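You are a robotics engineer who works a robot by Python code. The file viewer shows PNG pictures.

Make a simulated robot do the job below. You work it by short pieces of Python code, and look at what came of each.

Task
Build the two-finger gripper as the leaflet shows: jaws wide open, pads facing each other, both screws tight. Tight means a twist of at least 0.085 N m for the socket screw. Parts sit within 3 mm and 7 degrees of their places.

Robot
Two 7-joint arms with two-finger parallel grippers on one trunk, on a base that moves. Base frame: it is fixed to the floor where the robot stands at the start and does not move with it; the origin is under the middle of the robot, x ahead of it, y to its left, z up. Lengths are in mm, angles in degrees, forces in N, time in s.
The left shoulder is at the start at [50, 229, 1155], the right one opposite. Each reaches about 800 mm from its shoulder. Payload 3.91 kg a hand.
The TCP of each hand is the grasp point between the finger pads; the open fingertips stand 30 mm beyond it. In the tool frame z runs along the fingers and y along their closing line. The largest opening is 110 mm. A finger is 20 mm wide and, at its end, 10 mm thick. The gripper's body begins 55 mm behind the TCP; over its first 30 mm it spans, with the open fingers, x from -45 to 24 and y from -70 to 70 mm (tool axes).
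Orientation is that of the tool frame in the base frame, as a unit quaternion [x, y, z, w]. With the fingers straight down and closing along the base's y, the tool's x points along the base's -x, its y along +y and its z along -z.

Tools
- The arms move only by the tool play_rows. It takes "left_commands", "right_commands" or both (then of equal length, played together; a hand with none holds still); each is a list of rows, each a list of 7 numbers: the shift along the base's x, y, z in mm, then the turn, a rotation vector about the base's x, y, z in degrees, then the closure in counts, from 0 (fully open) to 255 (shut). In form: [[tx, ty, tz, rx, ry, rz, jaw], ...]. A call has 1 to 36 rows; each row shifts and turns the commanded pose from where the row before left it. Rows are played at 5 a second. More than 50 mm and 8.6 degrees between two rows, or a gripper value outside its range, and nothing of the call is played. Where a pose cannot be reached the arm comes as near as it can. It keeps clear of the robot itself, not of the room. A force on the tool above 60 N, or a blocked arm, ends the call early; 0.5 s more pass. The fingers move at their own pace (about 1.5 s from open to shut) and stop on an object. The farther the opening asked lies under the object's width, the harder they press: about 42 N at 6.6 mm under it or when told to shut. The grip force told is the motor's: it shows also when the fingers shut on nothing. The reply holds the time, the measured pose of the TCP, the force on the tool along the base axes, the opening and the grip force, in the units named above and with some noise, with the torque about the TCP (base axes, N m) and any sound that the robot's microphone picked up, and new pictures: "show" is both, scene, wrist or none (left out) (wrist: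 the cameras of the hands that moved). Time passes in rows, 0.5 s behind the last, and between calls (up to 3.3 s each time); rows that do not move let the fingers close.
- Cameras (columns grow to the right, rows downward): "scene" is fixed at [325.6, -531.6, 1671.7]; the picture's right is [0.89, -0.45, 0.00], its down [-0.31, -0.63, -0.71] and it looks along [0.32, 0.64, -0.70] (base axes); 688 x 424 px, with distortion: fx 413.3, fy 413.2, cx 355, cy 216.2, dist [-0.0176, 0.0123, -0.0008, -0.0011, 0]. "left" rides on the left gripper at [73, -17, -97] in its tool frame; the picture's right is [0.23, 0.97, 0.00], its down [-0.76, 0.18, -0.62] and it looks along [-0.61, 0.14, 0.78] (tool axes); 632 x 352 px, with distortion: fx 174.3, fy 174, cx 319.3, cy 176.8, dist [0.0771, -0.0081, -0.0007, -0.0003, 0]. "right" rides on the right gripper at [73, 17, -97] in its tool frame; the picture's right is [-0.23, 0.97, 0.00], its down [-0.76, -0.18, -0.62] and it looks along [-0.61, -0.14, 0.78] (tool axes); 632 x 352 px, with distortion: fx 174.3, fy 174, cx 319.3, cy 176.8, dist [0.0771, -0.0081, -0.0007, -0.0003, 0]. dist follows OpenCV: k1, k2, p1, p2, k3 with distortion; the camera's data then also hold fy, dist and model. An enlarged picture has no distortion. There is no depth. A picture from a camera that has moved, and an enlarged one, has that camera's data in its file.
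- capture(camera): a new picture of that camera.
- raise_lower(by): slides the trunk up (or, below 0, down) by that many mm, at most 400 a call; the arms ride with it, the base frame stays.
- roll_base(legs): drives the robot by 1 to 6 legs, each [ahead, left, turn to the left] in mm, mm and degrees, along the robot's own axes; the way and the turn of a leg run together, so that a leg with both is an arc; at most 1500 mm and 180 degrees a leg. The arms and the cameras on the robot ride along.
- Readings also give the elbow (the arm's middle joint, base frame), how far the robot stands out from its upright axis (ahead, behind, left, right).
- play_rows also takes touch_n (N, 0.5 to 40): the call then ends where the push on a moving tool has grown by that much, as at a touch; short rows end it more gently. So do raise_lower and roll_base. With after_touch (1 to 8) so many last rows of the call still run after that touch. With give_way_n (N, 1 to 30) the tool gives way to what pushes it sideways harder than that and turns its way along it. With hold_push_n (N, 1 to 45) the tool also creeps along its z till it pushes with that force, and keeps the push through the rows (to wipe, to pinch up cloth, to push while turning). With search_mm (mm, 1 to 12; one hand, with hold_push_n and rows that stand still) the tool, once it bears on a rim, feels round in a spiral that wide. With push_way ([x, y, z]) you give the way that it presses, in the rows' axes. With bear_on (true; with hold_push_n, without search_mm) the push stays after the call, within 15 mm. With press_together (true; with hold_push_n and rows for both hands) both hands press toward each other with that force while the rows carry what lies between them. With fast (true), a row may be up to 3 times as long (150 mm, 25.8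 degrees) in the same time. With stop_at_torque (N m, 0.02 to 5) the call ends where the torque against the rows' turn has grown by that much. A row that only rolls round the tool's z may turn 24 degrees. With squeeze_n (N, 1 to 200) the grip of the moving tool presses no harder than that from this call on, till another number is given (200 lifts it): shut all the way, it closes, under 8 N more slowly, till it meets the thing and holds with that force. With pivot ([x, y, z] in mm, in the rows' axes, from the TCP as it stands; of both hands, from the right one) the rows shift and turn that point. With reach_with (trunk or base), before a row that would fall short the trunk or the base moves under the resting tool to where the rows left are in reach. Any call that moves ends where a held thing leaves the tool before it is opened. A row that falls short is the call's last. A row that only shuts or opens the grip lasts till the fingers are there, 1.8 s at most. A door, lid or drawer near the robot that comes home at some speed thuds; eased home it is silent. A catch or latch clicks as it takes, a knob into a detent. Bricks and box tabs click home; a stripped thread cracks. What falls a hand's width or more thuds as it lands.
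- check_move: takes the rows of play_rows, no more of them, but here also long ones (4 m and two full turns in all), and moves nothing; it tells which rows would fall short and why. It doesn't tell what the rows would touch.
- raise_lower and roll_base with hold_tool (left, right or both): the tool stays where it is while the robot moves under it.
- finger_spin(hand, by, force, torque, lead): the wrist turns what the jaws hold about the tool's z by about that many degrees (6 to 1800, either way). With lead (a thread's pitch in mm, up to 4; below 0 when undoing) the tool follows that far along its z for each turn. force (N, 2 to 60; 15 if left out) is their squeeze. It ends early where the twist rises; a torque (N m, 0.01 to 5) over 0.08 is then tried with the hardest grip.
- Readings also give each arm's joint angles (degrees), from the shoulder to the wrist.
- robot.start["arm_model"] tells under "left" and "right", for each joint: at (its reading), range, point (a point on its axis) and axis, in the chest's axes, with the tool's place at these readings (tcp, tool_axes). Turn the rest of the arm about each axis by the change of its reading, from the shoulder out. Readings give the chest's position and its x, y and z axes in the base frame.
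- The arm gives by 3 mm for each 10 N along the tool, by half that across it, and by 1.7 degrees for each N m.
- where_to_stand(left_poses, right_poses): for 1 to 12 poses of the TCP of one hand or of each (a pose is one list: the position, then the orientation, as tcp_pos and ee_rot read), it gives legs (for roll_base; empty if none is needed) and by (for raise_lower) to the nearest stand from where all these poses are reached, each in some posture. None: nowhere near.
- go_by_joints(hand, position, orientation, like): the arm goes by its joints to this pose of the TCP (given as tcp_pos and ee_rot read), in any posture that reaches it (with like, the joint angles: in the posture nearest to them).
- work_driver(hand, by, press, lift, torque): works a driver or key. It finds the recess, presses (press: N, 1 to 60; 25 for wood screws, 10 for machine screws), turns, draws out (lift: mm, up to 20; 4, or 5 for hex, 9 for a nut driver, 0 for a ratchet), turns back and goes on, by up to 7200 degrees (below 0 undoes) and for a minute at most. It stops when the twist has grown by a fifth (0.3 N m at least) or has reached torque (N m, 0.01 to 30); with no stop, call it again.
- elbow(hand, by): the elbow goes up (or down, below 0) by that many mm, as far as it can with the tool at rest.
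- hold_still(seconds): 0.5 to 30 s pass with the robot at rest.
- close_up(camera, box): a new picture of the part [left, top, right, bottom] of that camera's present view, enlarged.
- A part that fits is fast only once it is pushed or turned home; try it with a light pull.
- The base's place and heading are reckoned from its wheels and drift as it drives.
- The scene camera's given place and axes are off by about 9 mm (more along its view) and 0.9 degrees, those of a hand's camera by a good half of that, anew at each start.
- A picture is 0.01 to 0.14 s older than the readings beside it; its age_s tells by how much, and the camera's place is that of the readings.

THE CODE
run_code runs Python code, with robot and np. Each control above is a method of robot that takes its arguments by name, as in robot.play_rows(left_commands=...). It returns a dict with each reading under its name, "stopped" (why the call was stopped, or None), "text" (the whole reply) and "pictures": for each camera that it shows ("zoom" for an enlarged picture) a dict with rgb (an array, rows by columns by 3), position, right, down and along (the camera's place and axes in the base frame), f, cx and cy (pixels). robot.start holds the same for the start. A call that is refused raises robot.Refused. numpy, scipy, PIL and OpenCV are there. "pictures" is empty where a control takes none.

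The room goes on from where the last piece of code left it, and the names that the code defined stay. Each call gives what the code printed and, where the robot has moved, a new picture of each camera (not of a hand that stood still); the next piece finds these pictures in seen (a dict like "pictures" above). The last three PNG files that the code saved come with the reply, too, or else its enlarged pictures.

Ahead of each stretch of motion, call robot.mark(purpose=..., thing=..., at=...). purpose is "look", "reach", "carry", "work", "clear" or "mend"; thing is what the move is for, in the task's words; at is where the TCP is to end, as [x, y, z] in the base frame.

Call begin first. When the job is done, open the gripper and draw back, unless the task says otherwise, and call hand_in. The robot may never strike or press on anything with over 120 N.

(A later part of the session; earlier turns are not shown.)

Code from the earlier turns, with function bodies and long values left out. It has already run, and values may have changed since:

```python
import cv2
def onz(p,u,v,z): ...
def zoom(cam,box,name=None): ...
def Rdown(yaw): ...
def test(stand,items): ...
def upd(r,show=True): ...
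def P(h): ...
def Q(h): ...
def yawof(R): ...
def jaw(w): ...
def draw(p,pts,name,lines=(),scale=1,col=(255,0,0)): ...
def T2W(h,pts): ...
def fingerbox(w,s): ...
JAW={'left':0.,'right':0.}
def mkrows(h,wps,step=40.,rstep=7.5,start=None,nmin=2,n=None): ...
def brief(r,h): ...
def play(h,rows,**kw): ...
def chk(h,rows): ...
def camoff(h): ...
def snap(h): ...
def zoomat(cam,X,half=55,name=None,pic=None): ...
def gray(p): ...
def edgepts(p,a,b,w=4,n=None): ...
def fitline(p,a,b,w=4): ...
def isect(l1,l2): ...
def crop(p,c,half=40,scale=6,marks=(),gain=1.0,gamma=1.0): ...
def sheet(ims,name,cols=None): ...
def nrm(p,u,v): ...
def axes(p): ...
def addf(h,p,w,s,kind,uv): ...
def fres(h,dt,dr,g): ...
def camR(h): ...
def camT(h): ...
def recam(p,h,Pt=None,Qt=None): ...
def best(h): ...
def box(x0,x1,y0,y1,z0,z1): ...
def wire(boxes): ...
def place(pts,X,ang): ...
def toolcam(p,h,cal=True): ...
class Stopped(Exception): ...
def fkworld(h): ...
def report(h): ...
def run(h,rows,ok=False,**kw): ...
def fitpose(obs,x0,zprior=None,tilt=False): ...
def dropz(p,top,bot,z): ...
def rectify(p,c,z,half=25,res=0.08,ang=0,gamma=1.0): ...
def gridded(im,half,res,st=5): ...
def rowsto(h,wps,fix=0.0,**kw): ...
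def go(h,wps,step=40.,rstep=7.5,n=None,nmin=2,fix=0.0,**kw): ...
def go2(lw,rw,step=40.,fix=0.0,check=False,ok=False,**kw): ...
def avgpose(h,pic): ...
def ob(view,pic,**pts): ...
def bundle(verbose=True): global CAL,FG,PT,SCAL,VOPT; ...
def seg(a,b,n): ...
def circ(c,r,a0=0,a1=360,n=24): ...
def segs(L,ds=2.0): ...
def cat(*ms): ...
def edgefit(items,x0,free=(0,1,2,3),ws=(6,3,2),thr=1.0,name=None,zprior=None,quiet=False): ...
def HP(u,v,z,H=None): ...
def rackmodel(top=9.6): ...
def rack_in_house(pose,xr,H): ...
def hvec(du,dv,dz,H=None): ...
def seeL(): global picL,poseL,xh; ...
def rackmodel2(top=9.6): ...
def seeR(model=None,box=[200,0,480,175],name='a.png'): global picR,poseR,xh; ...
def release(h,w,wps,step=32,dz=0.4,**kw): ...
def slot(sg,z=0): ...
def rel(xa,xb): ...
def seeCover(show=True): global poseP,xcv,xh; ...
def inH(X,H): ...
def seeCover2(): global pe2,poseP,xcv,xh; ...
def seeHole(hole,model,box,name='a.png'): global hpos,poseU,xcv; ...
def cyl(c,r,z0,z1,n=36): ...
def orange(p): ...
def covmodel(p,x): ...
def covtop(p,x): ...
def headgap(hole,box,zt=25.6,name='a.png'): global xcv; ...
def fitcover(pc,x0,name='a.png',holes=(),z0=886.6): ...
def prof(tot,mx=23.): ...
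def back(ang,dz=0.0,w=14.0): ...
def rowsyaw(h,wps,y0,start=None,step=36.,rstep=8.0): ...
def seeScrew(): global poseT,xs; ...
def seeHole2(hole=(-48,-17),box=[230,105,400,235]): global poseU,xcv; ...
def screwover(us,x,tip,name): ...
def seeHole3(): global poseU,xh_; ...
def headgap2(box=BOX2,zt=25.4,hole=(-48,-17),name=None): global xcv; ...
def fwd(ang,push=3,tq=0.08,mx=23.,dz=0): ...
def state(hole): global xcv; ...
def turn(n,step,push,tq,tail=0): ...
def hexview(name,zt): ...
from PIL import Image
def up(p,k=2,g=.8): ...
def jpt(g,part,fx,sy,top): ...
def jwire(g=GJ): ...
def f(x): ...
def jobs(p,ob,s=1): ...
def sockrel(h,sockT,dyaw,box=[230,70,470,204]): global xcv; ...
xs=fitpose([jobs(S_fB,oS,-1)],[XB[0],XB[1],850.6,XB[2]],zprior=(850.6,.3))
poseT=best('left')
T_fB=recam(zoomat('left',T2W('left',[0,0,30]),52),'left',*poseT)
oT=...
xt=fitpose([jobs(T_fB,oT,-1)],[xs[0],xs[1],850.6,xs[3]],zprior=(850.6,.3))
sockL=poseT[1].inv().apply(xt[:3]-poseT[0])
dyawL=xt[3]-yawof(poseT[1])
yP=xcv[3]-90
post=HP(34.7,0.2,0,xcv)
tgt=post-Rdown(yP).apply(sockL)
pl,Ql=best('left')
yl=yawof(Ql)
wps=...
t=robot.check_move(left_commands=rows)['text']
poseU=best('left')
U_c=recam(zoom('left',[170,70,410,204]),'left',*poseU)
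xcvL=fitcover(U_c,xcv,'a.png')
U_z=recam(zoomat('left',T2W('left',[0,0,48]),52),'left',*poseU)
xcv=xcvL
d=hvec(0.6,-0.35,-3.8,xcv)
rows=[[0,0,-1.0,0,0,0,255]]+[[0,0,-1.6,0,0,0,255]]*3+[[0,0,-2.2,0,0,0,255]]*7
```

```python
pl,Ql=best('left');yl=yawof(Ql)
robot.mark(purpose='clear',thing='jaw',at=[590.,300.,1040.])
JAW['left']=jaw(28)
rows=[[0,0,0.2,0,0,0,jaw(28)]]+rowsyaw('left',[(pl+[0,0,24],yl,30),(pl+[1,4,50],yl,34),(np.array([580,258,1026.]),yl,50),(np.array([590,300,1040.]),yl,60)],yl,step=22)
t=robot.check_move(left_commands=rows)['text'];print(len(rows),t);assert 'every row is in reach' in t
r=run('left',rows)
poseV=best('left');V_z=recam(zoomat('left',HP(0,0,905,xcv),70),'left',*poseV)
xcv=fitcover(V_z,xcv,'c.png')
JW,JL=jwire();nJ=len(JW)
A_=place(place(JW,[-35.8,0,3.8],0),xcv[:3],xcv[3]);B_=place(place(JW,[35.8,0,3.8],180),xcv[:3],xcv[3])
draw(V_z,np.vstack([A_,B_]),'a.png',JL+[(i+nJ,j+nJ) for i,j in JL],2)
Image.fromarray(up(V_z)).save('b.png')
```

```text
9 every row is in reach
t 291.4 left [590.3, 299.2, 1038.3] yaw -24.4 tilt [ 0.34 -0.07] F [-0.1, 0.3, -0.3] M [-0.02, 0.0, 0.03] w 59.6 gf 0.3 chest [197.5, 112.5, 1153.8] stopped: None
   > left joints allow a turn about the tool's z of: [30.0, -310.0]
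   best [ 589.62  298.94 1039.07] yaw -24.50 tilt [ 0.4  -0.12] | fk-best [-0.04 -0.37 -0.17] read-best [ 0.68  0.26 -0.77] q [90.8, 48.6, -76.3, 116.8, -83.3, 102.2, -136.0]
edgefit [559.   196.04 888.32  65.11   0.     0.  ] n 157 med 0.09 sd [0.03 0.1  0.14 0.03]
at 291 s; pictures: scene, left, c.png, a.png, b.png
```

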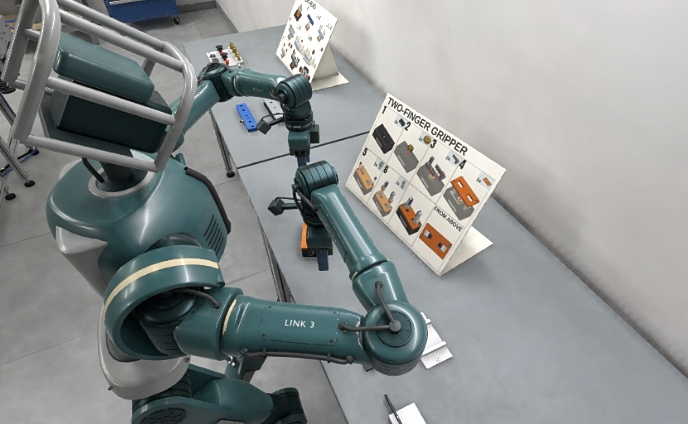

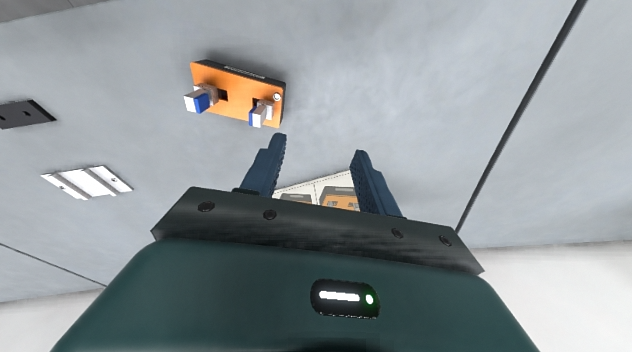

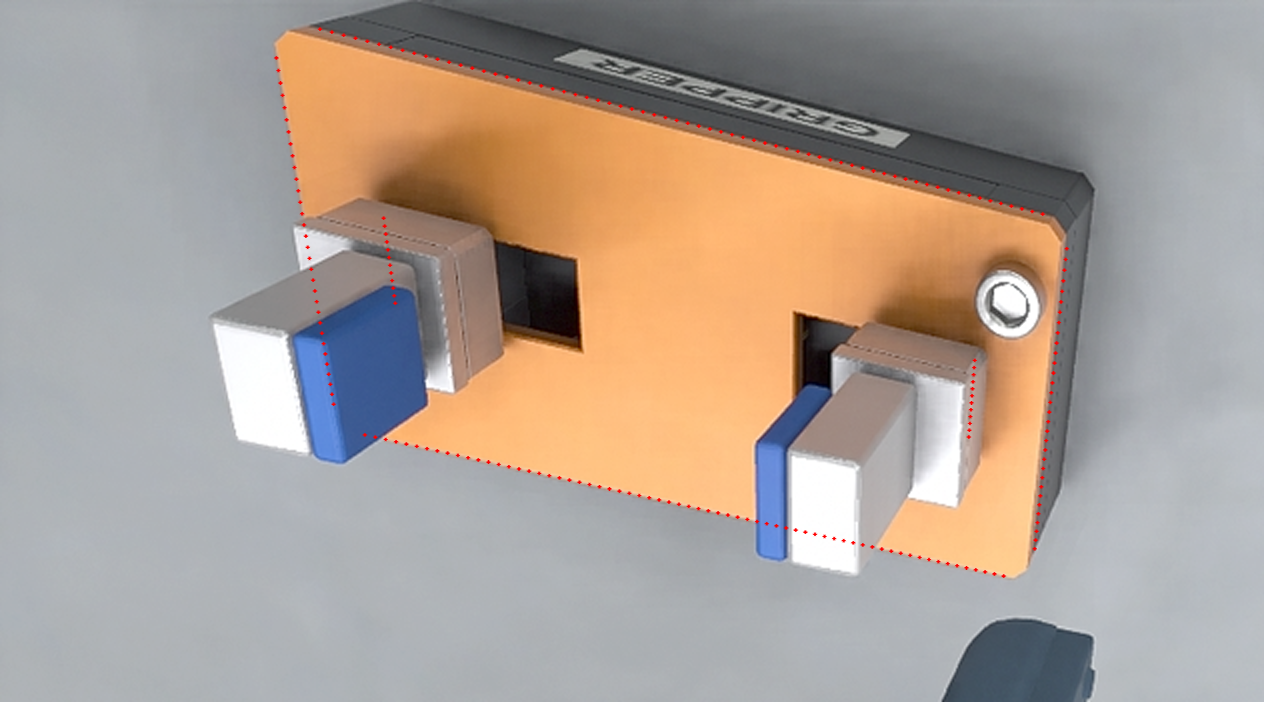

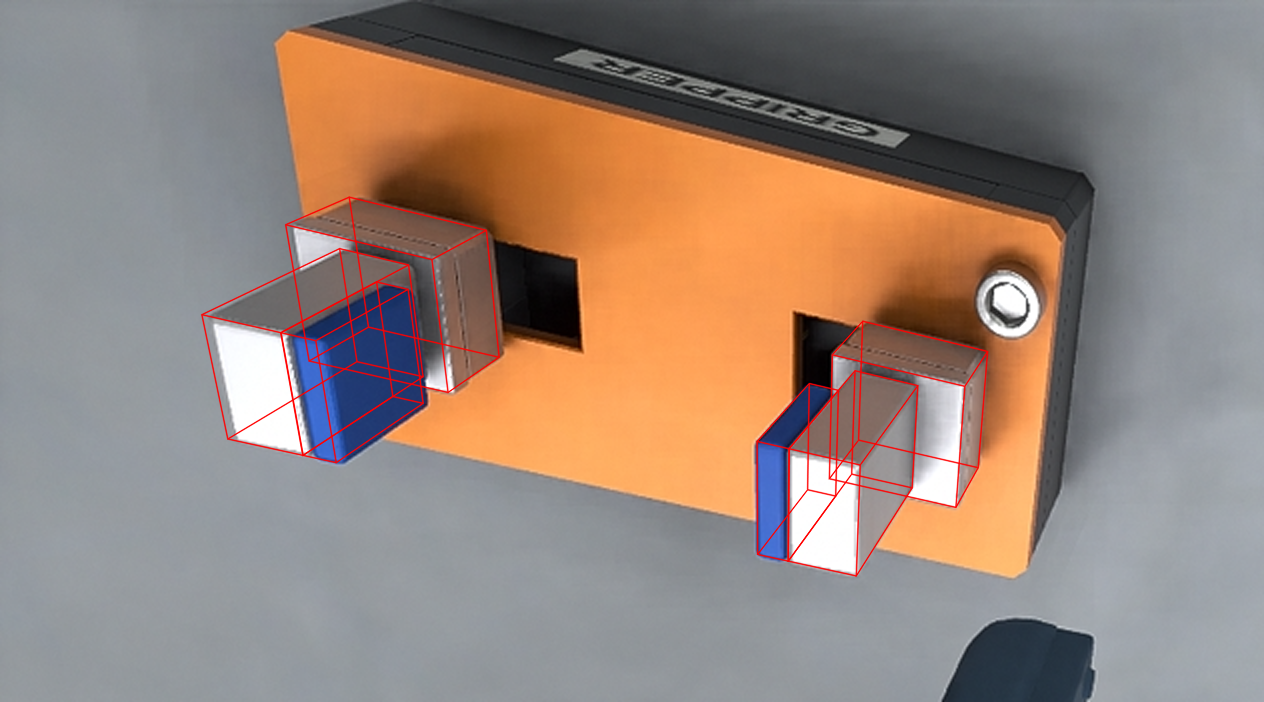

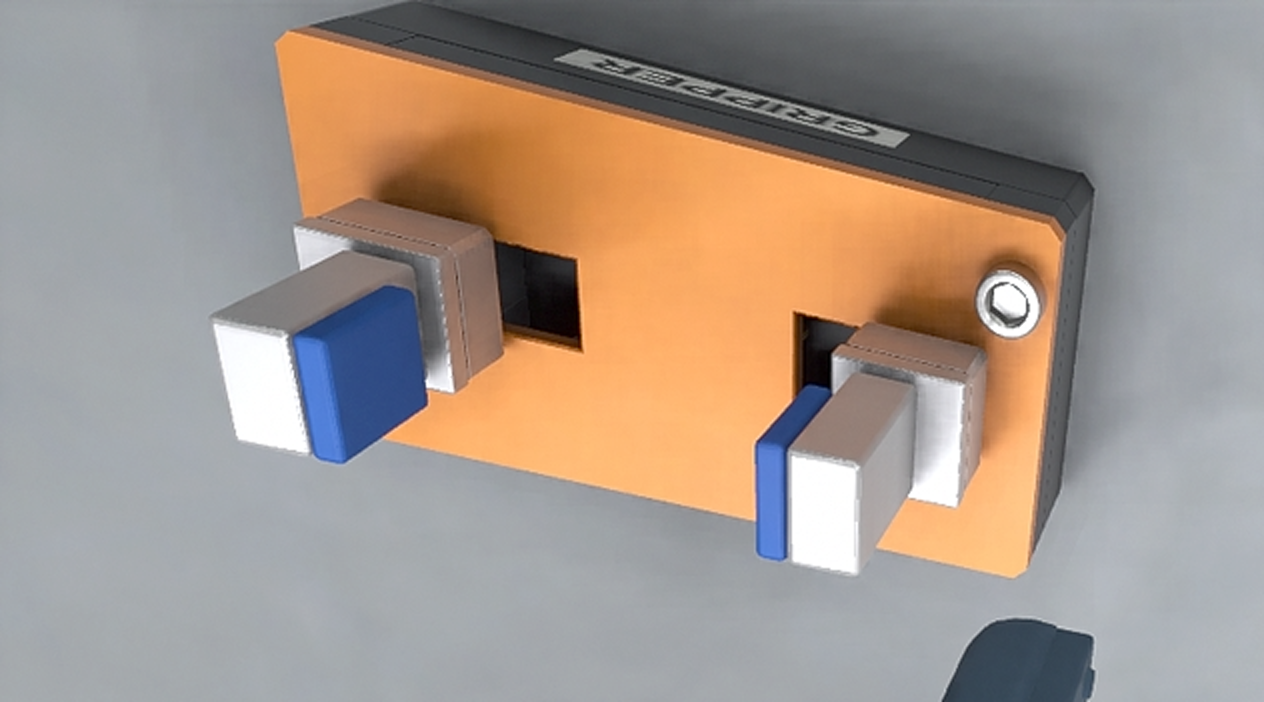

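```python
pz=zoom('scene',[410,208,470,272])
im=pz['rgb'];Image.fromarray(up(pz,2,1.0)).save('a.png')
pr=zoom('right',[410,0,580,95]);Image.fromarray(up(pr)).save('b.png')
ps=robot.capture(camera='scene')['pictures']['scene']
Image.fromarray(np.vstack([robot.start['pictures']['scene']['rgb'],ps['rgb']])).save('c.png')
```

```text
at 291 s; pictures: a.png, b.png, c.png
```

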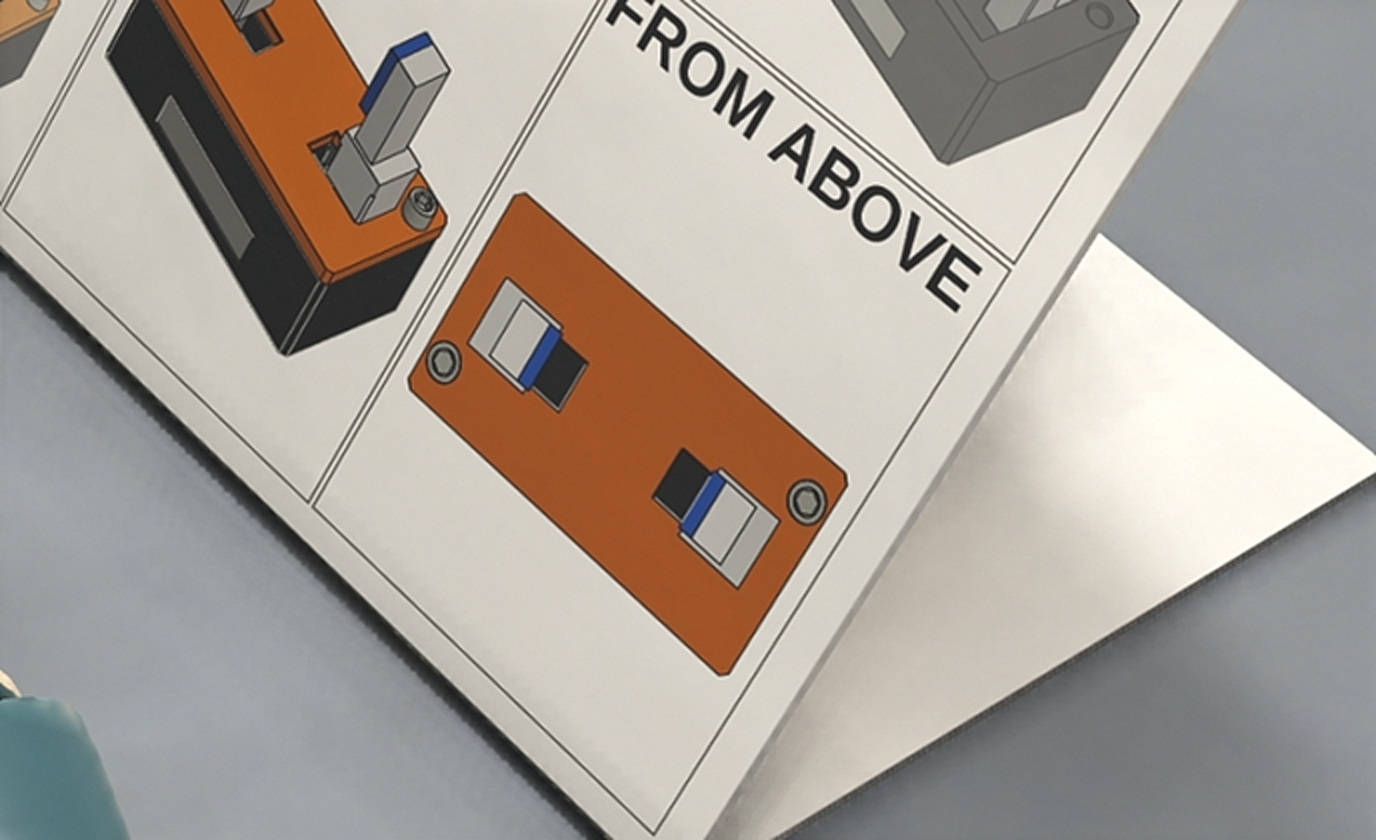

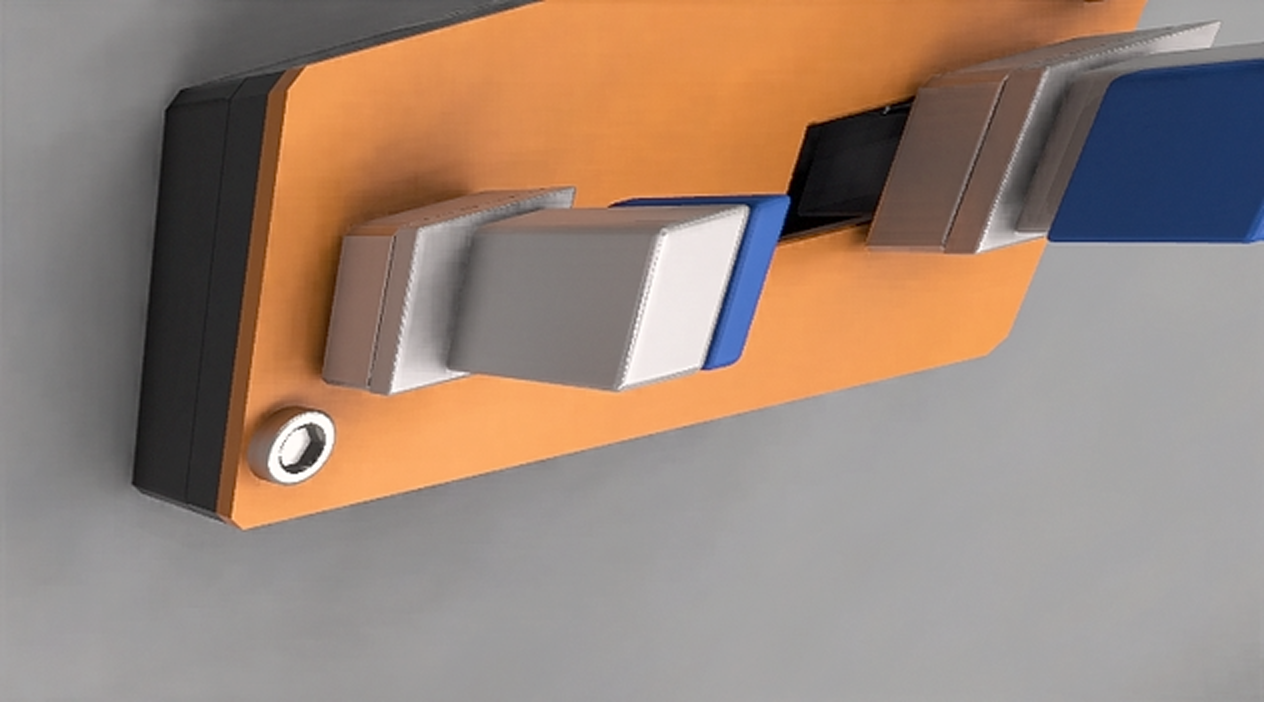

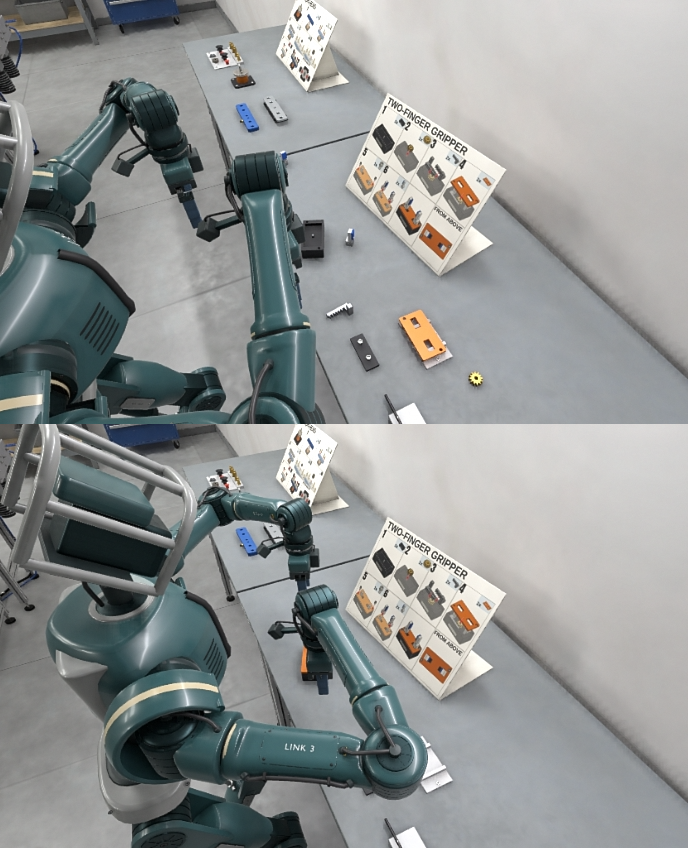

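```python
Hm=cv2.getPerspectiveTransform(np.float32([[520,188],[851,476],[724,680],[404,386]]),np.float32([[-54,27.9],[54,27.9],[54,-27.9],[-54,-27.9]]))
q=cv2.perspectiveTransform(np.float32([[[508,278],[469,342],[562,326],[524,392],[778,520],[738,588],[718,468],[680,534],[588,364],[683,448]]]),Hm)[0];print(q.round(1))
oa=[('base',-1,1,1,293,224),('base',1,1,1,440,257),('base',1,-1,1,454,393),('blade',-1,1,1,210,317),('blade',-1,-1,1,236,441),('pad',1,1,1,324,340),('pad',1,-1,1,345,463)]
ob=[('base',1,-1,1,832,352),('base',-1,-1,1,966,381),('base',-1,1,1,957,506),('blade',-1,-1,1,860,461),('blade',-1,1,1,858,575),('pad',1,-1,1,756,440),('pad',1,1,1,757,557)]
for o,u,a in ((oa,-35.8,0),(ob,35.8,180)):
    x=fitpose([jobs(V_z,o)],[*HP(u,0,xcv[2]+3.8,xcv),xcv[3]+a],zprior=(xcv[2]+3.8,.3));print(inH(x[:3],xcv),x[3]-xcv[3]-a)
```

```text
[[-44.7   9.4]
 [-45.   -8.8]
 [-26.3   9.4]
 [-26.   -8.9]
 [ 44.7   8.9]
 [ 45.2  -9.4]
 [ 25.7   8.7]
 [ 26.2  -9.1]
 [-15.5   6.7]
 [ 15.8   6.7]]
fit [544.26 164.55 892.14  65.45] rms 0.53 sd [0.11 0.23 0.29 0.54]
[-34.77   0.12   3.81] 0.3378538130297386
fit [573.87 228.72 892.2  246.04] rms 0.61 sd [0.14 0.17 0.3  0.58]
[35.9   0.26  3.88] 0.9285590279465055
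at 291 s; pictures: none, as the robot has not moved
```

Request:
hand_in()

```text
Handed in.
```

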